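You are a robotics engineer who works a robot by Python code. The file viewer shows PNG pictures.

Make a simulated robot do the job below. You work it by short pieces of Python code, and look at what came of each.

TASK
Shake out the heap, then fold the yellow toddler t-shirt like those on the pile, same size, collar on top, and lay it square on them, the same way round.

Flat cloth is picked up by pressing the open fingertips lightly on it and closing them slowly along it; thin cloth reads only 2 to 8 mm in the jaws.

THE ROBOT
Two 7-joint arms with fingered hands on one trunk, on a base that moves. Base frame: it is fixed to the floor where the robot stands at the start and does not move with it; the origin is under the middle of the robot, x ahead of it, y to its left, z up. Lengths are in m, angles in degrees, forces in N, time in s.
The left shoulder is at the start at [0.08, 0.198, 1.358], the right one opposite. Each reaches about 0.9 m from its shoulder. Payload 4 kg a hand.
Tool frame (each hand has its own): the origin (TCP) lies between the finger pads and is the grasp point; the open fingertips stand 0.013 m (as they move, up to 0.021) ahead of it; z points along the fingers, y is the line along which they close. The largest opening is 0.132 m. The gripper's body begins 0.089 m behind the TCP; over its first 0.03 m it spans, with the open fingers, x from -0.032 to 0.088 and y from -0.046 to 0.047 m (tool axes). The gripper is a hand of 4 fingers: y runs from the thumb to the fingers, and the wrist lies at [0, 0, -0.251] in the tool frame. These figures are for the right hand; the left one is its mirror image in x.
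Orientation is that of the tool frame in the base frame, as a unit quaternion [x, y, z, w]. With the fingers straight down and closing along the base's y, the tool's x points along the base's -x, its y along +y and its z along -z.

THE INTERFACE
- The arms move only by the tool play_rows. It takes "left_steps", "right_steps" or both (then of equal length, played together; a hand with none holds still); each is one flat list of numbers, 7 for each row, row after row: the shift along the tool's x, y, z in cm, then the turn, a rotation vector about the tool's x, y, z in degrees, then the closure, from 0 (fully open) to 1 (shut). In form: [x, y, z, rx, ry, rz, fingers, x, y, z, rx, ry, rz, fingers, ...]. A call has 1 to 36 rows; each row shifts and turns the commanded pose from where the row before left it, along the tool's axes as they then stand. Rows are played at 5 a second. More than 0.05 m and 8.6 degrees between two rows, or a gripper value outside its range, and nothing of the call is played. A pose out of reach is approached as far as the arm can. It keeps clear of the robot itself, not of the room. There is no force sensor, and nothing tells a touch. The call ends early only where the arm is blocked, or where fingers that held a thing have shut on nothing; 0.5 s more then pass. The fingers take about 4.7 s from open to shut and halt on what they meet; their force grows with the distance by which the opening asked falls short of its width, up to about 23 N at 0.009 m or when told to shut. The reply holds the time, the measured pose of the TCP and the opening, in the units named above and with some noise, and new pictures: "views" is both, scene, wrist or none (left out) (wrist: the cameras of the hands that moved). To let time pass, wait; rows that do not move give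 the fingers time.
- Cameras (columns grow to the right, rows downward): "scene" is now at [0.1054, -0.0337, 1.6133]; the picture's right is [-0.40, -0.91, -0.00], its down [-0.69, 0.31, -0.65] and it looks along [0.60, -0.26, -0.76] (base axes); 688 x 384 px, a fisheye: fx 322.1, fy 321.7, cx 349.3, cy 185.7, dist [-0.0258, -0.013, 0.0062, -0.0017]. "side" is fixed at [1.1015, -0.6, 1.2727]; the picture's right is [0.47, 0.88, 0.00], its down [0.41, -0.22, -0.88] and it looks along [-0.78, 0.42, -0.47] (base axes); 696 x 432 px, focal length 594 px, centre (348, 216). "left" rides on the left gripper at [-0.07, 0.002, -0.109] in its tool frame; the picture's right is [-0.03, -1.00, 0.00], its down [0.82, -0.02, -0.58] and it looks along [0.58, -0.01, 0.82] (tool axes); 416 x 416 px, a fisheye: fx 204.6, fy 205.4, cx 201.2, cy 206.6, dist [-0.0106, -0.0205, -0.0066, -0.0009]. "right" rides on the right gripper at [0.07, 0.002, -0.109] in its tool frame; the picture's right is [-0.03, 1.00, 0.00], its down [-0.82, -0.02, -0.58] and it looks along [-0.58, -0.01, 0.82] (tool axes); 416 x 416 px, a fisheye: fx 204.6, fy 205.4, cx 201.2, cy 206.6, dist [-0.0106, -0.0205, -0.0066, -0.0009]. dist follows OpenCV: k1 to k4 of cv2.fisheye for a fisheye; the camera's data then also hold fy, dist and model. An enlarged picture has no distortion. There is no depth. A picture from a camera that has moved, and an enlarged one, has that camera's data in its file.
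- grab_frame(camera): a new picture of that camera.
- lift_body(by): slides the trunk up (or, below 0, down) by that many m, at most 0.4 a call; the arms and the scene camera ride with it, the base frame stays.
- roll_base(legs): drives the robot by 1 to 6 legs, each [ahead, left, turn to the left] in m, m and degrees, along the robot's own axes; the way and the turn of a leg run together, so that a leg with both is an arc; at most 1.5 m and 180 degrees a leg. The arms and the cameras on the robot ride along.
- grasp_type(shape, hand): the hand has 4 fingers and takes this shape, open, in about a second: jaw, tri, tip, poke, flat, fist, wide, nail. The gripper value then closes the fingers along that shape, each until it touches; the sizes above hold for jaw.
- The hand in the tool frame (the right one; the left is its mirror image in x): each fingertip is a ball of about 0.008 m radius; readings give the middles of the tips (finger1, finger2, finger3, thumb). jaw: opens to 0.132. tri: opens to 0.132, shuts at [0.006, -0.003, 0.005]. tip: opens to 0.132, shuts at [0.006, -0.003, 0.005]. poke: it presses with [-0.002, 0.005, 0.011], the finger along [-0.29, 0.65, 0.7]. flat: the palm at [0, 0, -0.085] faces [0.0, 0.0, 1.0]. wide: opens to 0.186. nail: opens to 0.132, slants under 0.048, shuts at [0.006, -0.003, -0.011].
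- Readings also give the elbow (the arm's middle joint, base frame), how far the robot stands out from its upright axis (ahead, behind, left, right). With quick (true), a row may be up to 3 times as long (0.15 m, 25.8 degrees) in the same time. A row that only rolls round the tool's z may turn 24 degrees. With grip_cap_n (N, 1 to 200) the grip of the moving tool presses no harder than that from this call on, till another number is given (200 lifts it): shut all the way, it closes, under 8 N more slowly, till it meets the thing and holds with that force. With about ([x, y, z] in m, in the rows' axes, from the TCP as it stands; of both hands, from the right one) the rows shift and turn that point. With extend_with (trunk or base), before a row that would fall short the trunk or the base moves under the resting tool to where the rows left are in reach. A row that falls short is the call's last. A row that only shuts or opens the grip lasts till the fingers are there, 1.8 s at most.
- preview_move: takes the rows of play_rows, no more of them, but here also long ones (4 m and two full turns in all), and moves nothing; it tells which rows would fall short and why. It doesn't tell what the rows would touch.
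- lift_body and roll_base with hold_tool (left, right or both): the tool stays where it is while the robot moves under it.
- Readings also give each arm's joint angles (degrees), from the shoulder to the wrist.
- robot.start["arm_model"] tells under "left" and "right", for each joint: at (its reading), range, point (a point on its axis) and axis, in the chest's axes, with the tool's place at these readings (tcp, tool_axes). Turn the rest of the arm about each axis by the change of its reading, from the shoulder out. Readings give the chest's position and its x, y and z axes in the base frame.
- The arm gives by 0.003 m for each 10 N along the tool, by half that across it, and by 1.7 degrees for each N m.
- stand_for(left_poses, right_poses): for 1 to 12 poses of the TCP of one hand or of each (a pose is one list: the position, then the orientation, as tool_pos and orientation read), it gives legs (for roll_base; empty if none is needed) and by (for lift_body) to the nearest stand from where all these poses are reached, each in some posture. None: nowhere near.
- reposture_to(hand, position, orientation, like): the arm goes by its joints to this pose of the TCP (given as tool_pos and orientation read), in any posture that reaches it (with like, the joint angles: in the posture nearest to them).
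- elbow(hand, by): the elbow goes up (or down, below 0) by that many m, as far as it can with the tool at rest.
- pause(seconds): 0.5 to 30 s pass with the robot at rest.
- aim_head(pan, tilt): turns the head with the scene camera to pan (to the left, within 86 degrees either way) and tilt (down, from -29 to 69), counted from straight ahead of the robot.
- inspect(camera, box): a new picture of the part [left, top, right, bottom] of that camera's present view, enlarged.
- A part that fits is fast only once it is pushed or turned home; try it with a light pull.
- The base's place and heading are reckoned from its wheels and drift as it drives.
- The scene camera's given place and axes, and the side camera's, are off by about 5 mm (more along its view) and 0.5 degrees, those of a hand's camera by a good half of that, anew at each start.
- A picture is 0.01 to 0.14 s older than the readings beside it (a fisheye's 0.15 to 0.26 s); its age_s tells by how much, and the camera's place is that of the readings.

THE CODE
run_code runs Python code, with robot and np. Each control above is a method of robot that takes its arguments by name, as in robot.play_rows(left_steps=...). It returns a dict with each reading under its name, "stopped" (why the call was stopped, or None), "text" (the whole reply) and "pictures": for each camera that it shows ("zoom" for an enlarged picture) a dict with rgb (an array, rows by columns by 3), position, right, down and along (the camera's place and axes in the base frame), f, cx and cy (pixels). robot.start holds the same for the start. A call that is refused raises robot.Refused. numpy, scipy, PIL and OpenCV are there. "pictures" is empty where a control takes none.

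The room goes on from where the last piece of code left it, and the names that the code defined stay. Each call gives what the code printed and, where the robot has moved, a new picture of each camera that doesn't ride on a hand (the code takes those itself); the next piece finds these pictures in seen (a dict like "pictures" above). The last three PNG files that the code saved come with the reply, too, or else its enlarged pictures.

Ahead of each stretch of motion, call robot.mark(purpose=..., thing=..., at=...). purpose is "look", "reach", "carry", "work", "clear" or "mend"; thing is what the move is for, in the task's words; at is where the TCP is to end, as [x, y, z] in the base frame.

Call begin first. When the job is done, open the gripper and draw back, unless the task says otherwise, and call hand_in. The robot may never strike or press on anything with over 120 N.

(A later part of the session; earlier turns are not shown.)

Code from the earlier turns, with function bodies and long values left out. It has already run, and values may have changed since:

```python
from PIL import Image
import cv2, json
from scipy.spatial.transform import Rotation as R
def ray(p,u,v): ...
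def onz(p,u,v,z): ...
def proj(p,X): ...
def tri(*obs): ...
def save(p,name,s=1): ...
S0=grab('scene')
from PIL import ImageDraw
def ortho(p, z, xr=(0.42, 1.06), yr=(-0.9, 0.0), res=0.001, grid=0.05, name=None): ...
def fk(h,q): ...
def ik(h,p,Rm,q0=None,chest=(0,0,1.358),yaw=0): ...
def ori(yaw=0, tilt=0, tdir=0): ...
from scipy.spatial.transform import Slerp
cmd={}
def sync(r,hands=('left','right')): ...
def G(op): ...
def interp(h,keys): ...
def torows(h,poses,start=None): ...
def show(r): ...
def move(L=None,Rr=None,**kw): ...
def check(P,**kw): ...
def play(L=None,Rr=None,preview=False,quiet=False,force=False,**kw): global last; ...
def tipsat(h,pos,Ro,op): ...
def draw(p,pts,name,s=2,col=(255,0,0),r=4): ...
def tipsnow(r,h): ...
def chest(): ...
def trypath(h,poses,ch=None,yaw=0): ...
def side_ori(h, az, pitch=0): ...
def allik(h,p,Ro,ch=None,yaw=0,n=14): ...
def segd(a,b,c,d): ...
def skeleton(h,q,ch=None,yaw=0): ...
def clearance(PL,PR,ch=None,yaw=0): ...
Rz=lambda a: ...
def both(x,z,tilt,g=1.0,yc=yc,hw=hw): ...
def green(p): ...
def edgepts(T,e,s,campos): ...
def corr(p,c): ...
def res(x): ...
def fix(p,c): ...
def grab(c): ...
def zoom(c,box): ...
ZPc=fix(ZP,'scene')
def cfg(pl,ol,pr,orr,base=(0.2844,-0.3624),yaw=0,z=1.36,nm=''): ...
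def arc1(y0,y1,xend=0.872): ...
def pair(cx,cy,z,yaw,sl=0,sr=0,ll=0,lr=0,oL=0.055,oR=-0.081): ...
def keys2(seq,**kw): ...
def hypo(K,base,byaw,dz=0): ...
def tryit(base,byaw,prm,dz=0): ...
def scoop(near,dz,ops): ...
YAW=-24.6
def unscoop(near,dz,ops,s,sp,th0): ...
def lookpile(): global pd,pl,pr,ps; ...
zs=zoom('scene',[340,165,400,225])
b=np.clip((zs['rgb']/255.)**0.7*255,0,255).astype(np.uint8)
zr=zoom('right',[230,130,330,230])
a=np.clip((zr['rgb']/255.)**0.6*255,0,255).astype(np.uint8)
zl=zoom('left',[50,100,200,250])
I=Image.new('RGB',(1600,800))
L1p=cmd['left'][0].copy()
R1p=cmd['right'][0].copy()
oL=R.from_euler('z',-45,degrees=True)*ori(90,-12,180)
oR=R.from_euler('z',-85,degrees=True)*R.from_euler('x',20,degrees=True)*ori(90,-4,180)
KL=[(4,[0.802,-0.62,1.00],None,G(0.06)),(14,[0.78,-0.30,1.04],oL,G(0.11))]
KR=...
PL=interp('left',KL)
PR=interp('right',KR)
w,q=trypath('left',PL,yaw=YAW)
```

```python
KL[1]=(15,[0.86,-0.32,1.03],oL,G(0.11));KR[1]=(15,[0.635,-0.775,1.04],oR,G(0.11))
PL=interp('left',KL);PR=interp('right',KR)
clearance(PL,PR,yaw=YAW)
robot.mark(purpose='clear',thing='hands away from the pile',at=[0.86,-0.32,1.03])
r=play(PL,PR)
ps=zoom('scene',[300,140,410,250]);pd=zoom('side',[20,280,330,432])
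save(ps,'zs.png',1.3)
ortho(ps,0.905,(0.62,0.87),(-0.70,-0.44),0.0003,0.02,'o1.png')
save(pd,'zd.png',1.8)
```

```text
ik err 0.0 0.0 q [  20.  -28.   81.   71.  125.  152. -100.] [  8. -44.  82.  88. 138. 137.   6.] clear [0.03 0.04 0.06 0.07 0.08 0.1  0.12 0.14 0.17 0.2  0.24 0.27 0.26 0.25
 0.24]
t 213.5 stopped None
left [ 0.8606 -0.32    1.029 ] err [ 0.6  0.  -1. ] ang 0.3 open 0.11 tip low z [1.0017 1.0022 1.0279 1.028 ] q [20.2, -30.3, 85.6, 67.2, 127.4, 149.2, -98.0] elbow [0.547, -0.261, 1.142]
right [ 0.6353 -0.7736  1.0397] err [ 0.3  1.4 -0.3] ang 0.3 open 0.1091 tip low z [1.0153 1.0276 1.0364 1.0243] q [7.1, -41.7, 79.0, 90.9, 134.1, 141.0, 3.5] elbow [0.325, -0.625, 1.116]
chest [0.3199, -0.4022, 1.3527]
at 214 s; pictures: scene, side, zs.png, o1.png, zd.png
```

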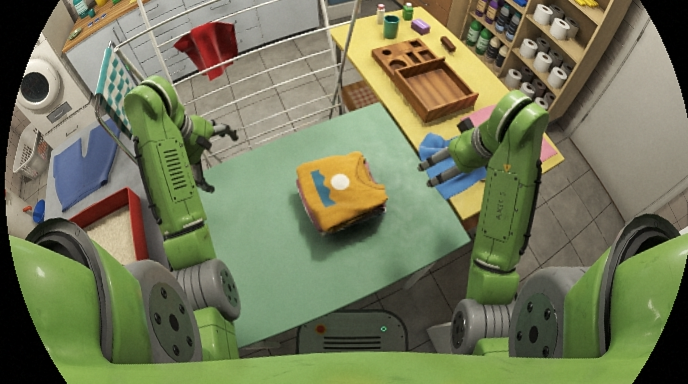

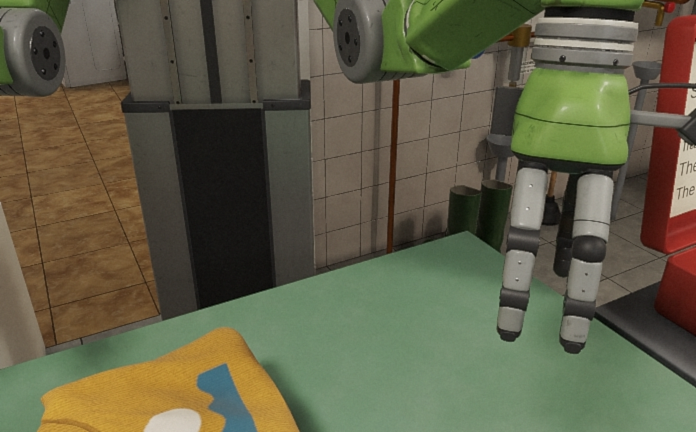

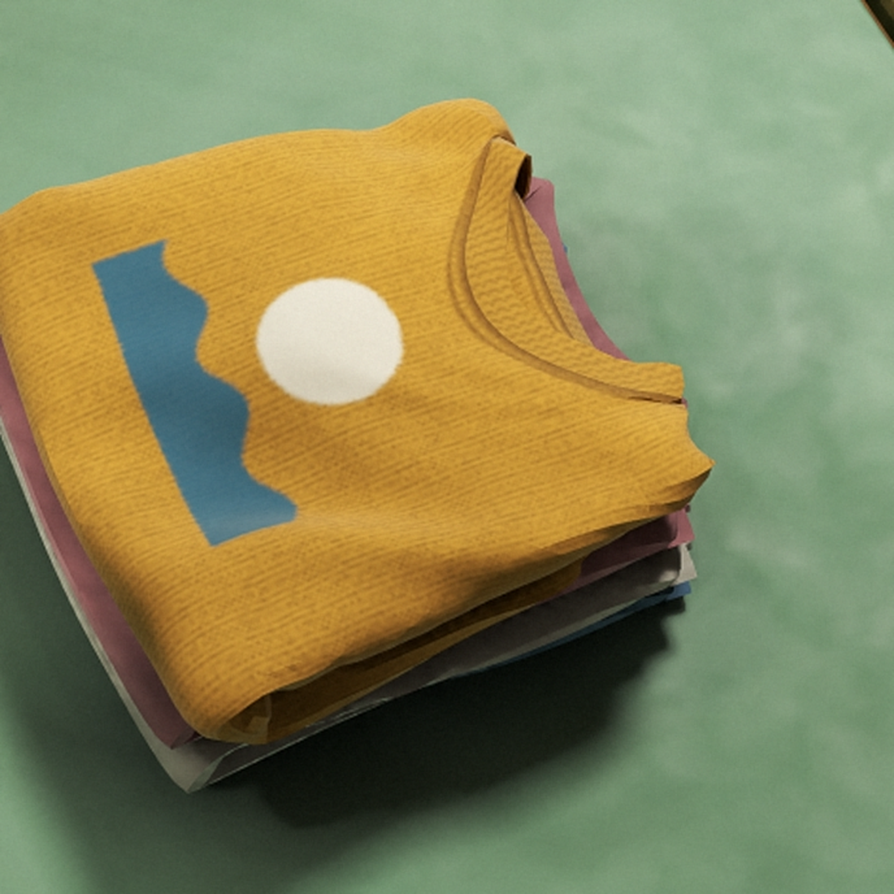

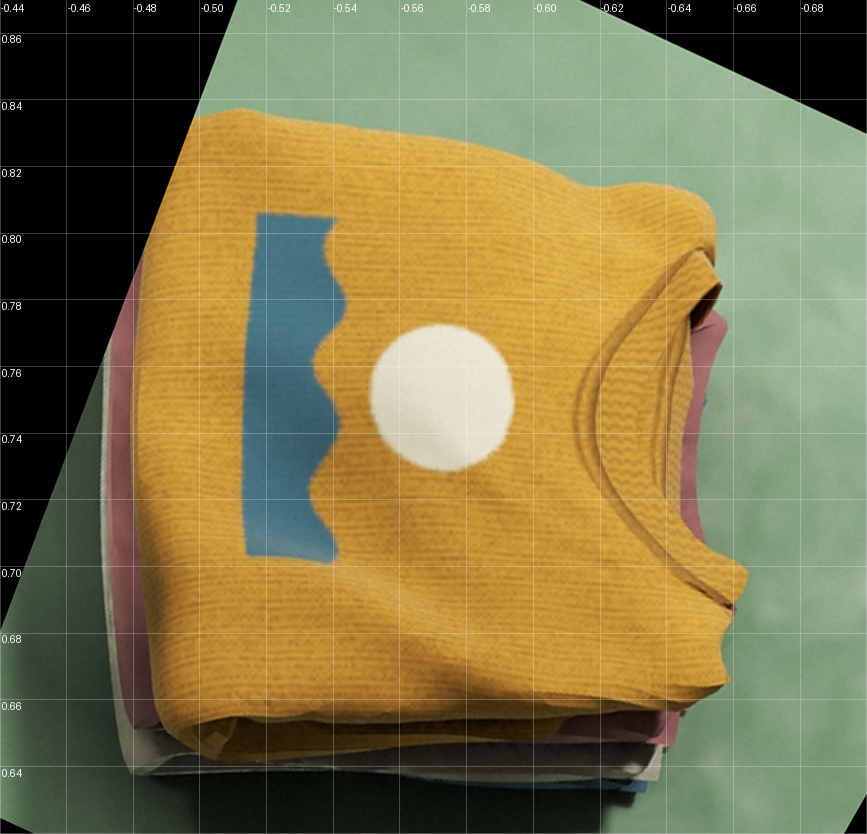

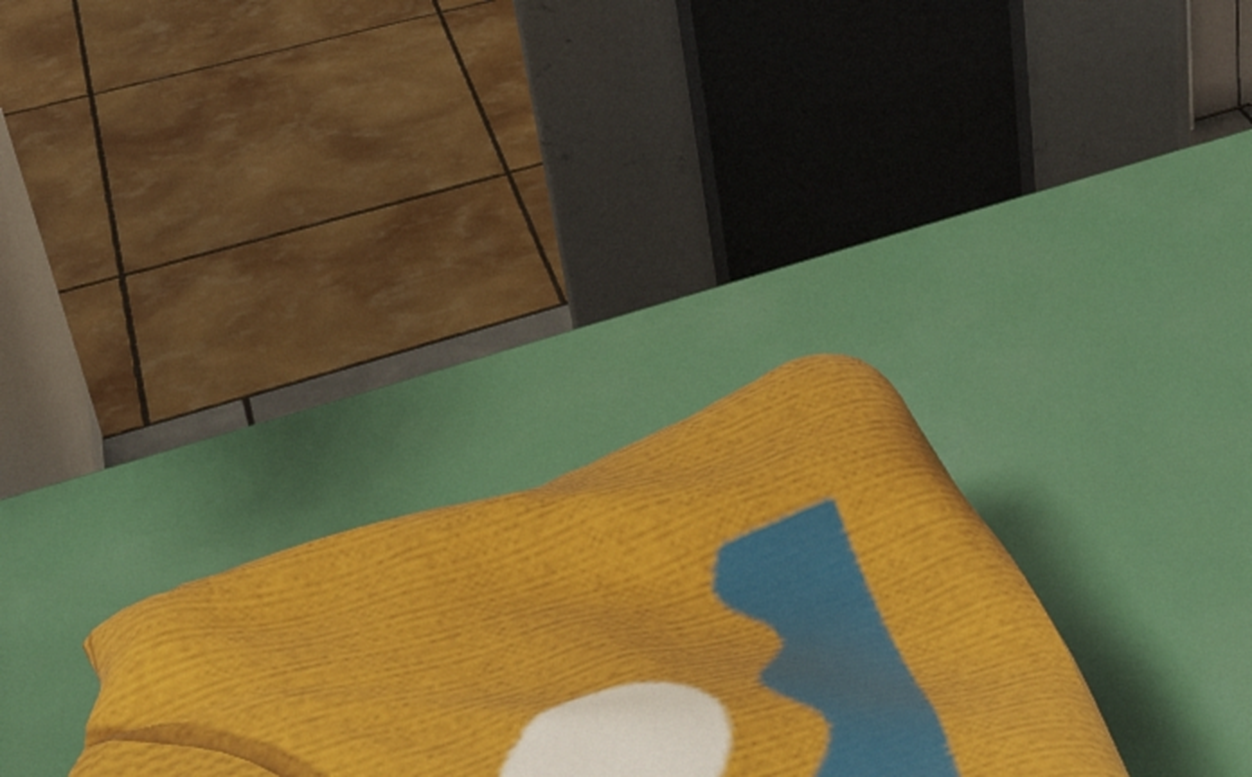

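```python
ps=zoom('scene',[280,135,405,260]);im=ortho(ps,0.903,(0.62,0.87),(-0.70,-0.44),0.0005,0.02,'o1.png')
hsv=cv2.cvtColor(im,cv2.COLOR_RGB2HSV);m=((hsv[...,0]>10)&(hsv[...,0]<28)&(hsv[...,1]>130)).astype(np.uint8)
m=cv2.morphologyEx(m,cv2.MORPH_OPEN,np.ones((5,5),np.uint8))
c=max(cv2.findContours(m,cv2.RETR_EXTERNAL,cv2.CHAIN_APPROX_NONE)[0],key=cv2.contourArea)
(cx,cy),(w,h),ang=cv2.minAreaRect(c);M=cv2.moments(c)
print('rect centre',0.87-cy*.0005,-0.44-cx*.0005,'size',w*.0005,h*.0005,'ang',ang,'centroid',0.87-M['m01']/M['m00']*.0005,-0.44-M['m10']/M['m00']*.0005,'area',cv2.contourArea(c)*.0005**2)
im2=ortho(ZPc,0.874,(0.62,0.87),(-0.70,-0.44),0.0005,0.02,'o2.png')
I=Image.new('RGB',(1040,500));I.paste(Image.open('o2.png'),(0,0));I.paste(Image.open('o1.png'),(520,0));I.save('cmp.png')
S=grab('scene')
I=Image.new('RGB',(1376,1536));I.paste(Image.fromarray(S0['rgb']).resize((1376,768)),(0,0));I.paste(Image.fromarray(S['rgb']).resize((1376,768)),(0,768));I.save('room.png')
I=Image.new('RGB',(1400,700));I.paste(Image.fromarray(grab('left')['rgb']).resize((700,700)),(0,0));I.paste(Image.fromarray(grab('right')['rgb']).resize((700,700)),(700,0));I.save('lr.png')
```

```text
rect centre 0.7444387588500976 -0.5695973205566407 size 0.19598001098632814 0.18216453552246095 ang 85.497802734375 centroid 0.7377346231793948 -0.5641055815435032 area 0.029955125
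at 214 s; pictures: cmp.png, room.png, lr.png
```

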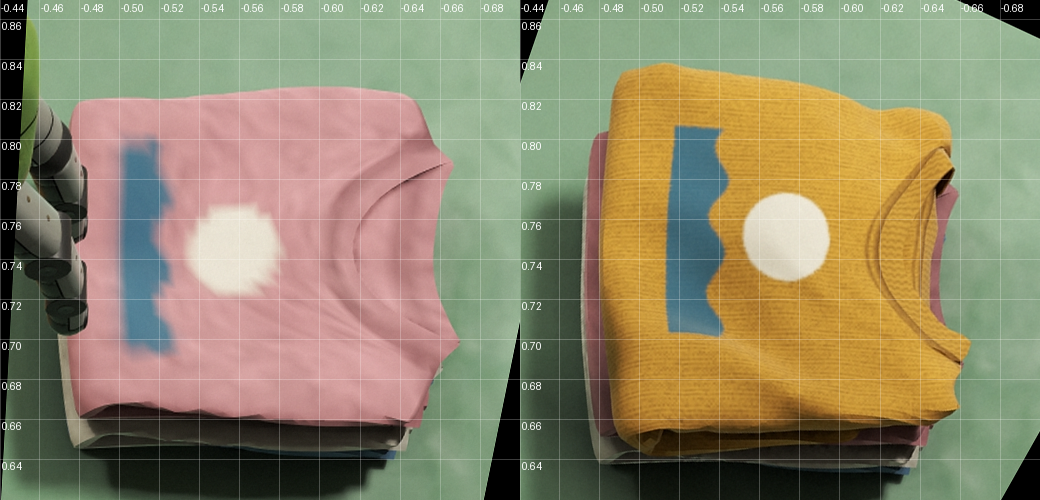

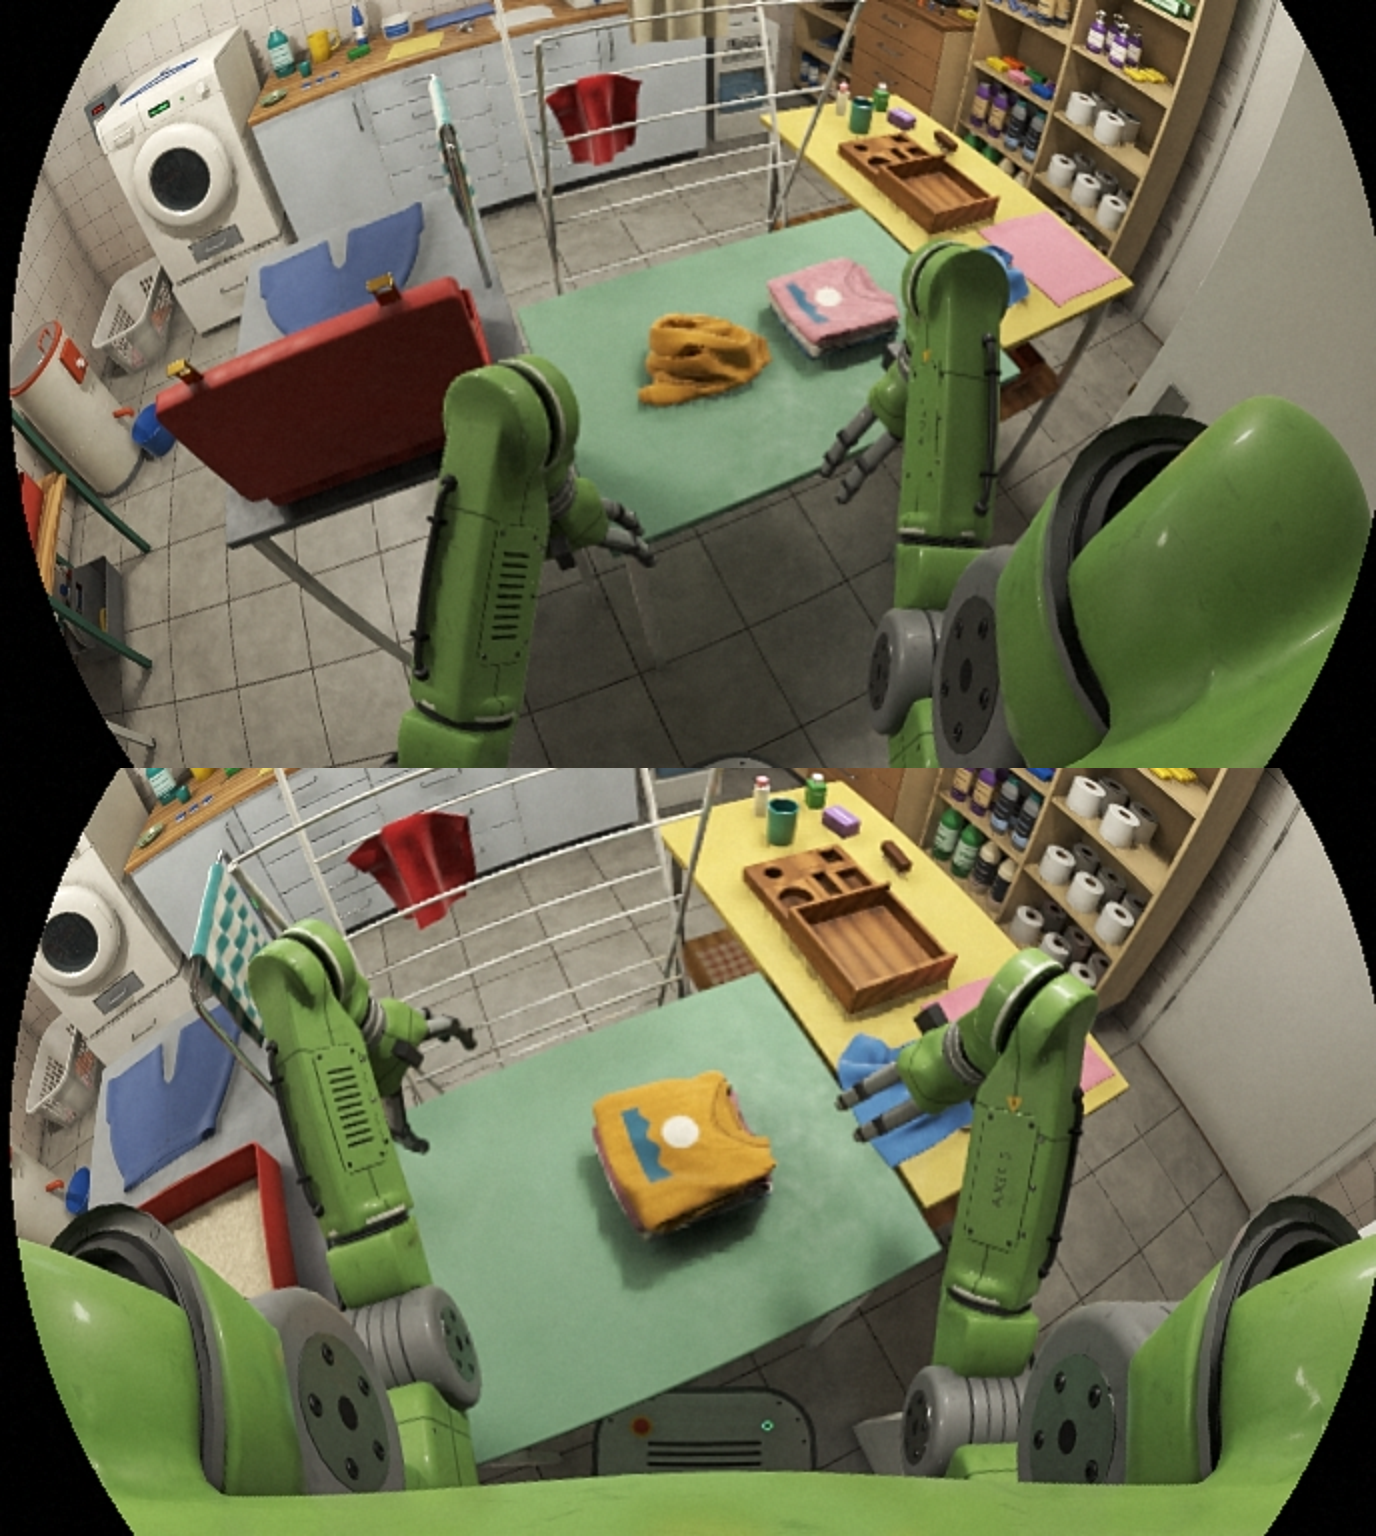

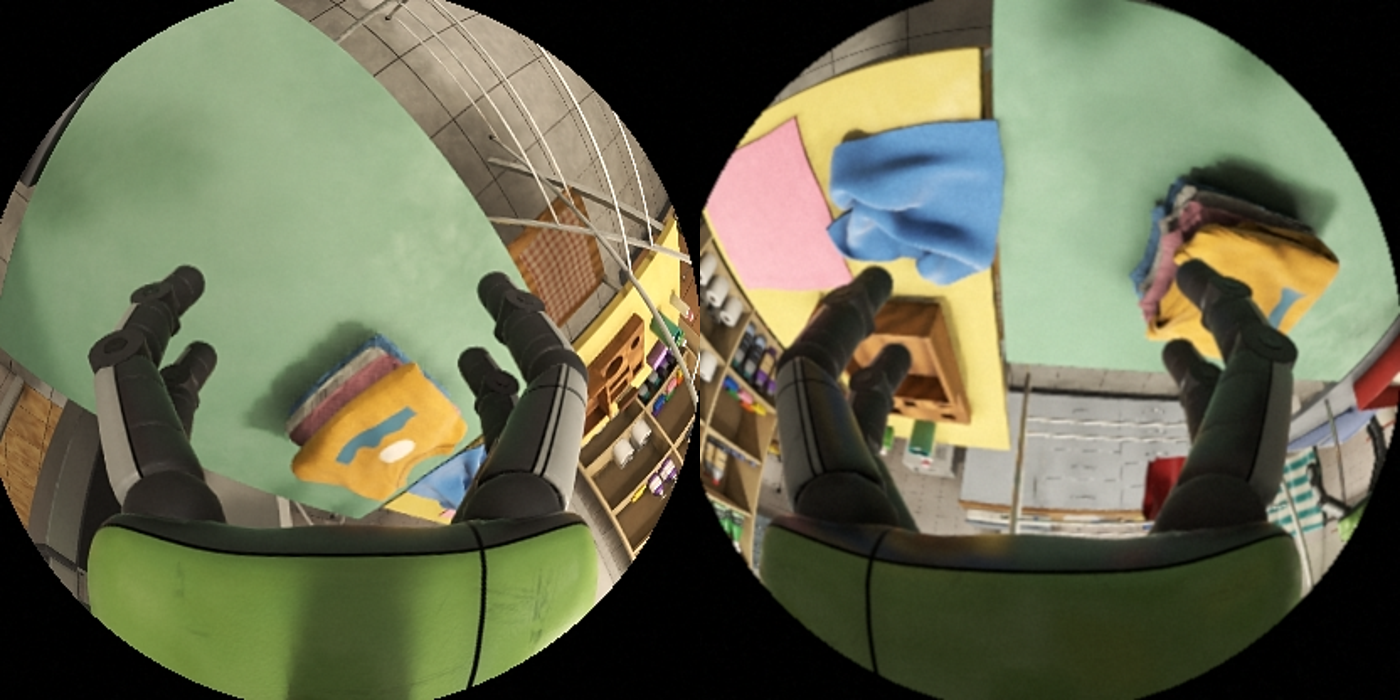

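```python
zl=zoom('left',[165,185,290,310]);zr=zoom('right',[250,90,390,230])
I=Image.new('RGB',(1664,832));I.paste(Image.fromarray(zl['rgb']).resize((832,832),Image.LANCZOS),(0,0));I.paste(Image.fromarray(zr['rgb']).resize((832,832),Image.LANCZOS),(832,0));I.save('lr.png')
def vortho(p,y,xr,zr_,res,name):
    xs=np.arange(xr[1],xr[0],-res);zs=np.arange(zr_[1],zr_[0],-res);Z,X=np.meshgrid(zs,xs,indexing='ij')
    uv=proj(p,np.stack([X,np.full_like(X,y),Z],-1)).astype(np.float32)
    I=Image.fromarray(cv2.remap(np.ascontiguousarray(p['rgb']),uv[...,0],uv[...,1],cv2.INTER_CUBIC));d=ImageDraw.Draw(I,'RGBA')
    for x in np.arange(xr[0],xr[1],0.02): c=(xr[1]-x)/res;d.line([(c,0),(c,I.height)],fill=(255,255,255,70));d.text((c+1,2),'%.2f'%x)
    for z in np.arange(zr_[0],zr_[1],0.02): r_=(zr_[1]-z)/res;d.line([(0,r_),(I.width,r_)],fill=(255,255,255,70));d.text((2,r_),'%.2f'%z)
    I.save(name)
vortho(zl,-0.485,(0.60,0.88),(0.80,0.96),0.00025,'v.png')
print(zl['position'])
```

```text
[ 0.893  -0.2503  1.1382]
at 214 s; pictures: lr.png, v.png
```

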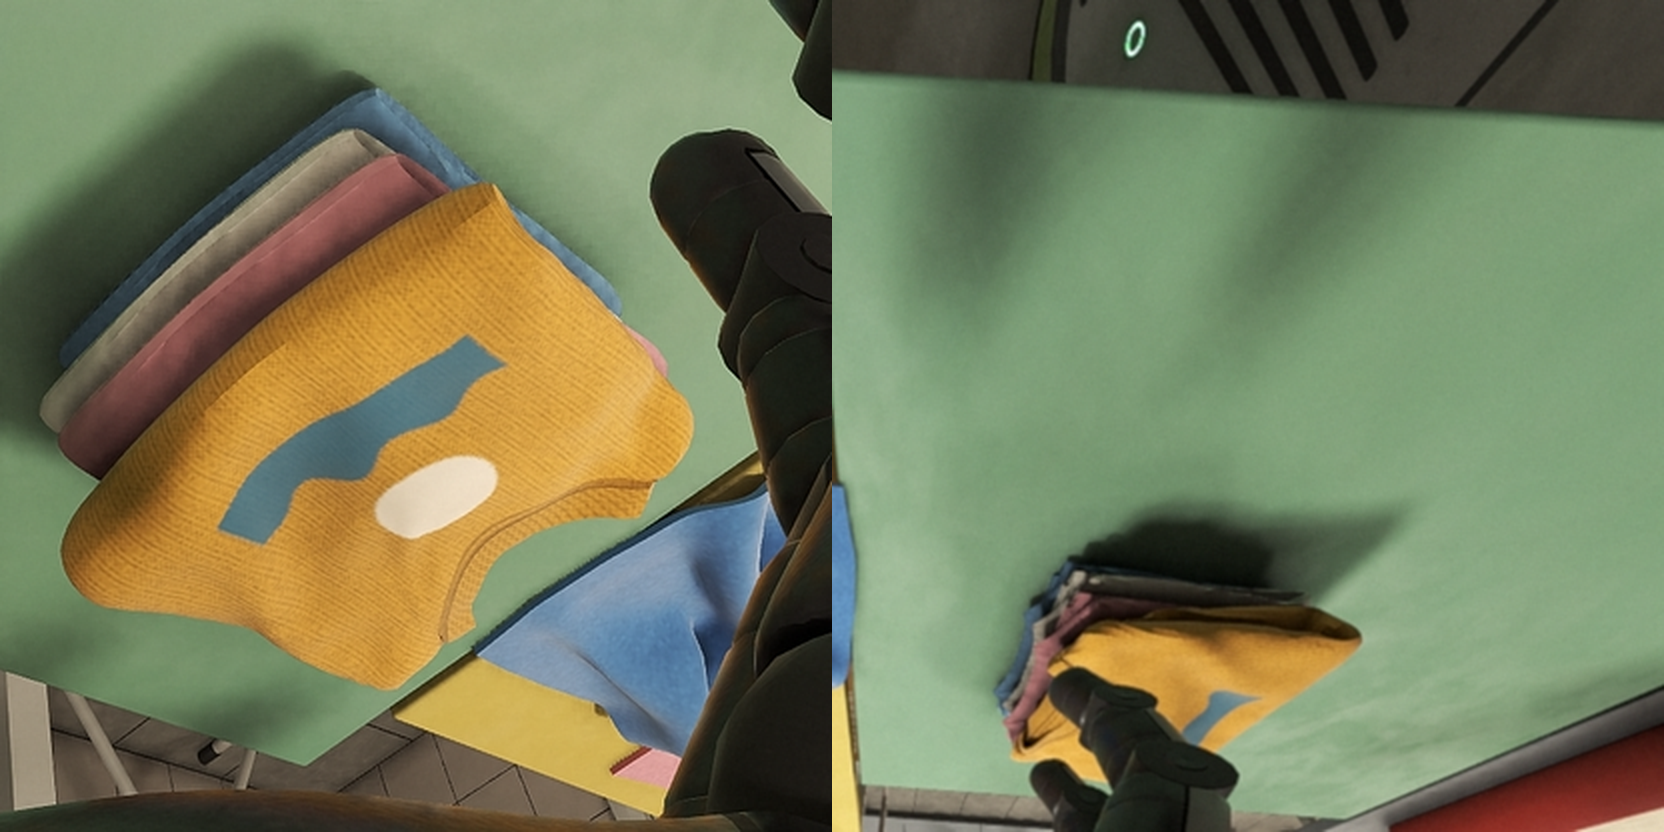

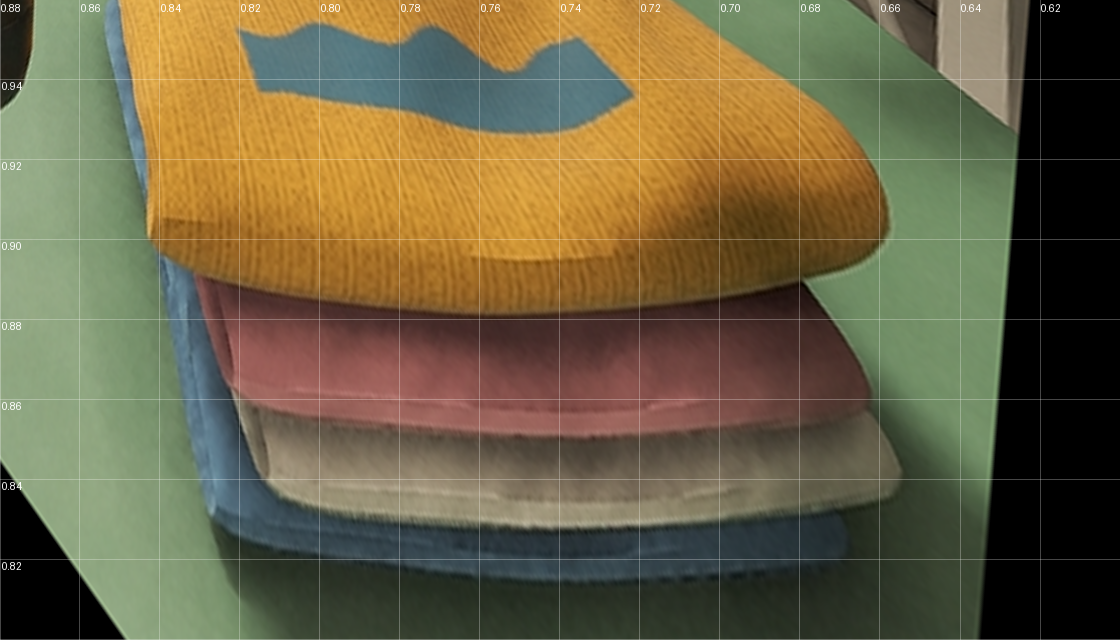

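Request:
hand_in()

```text
Handed in.
```

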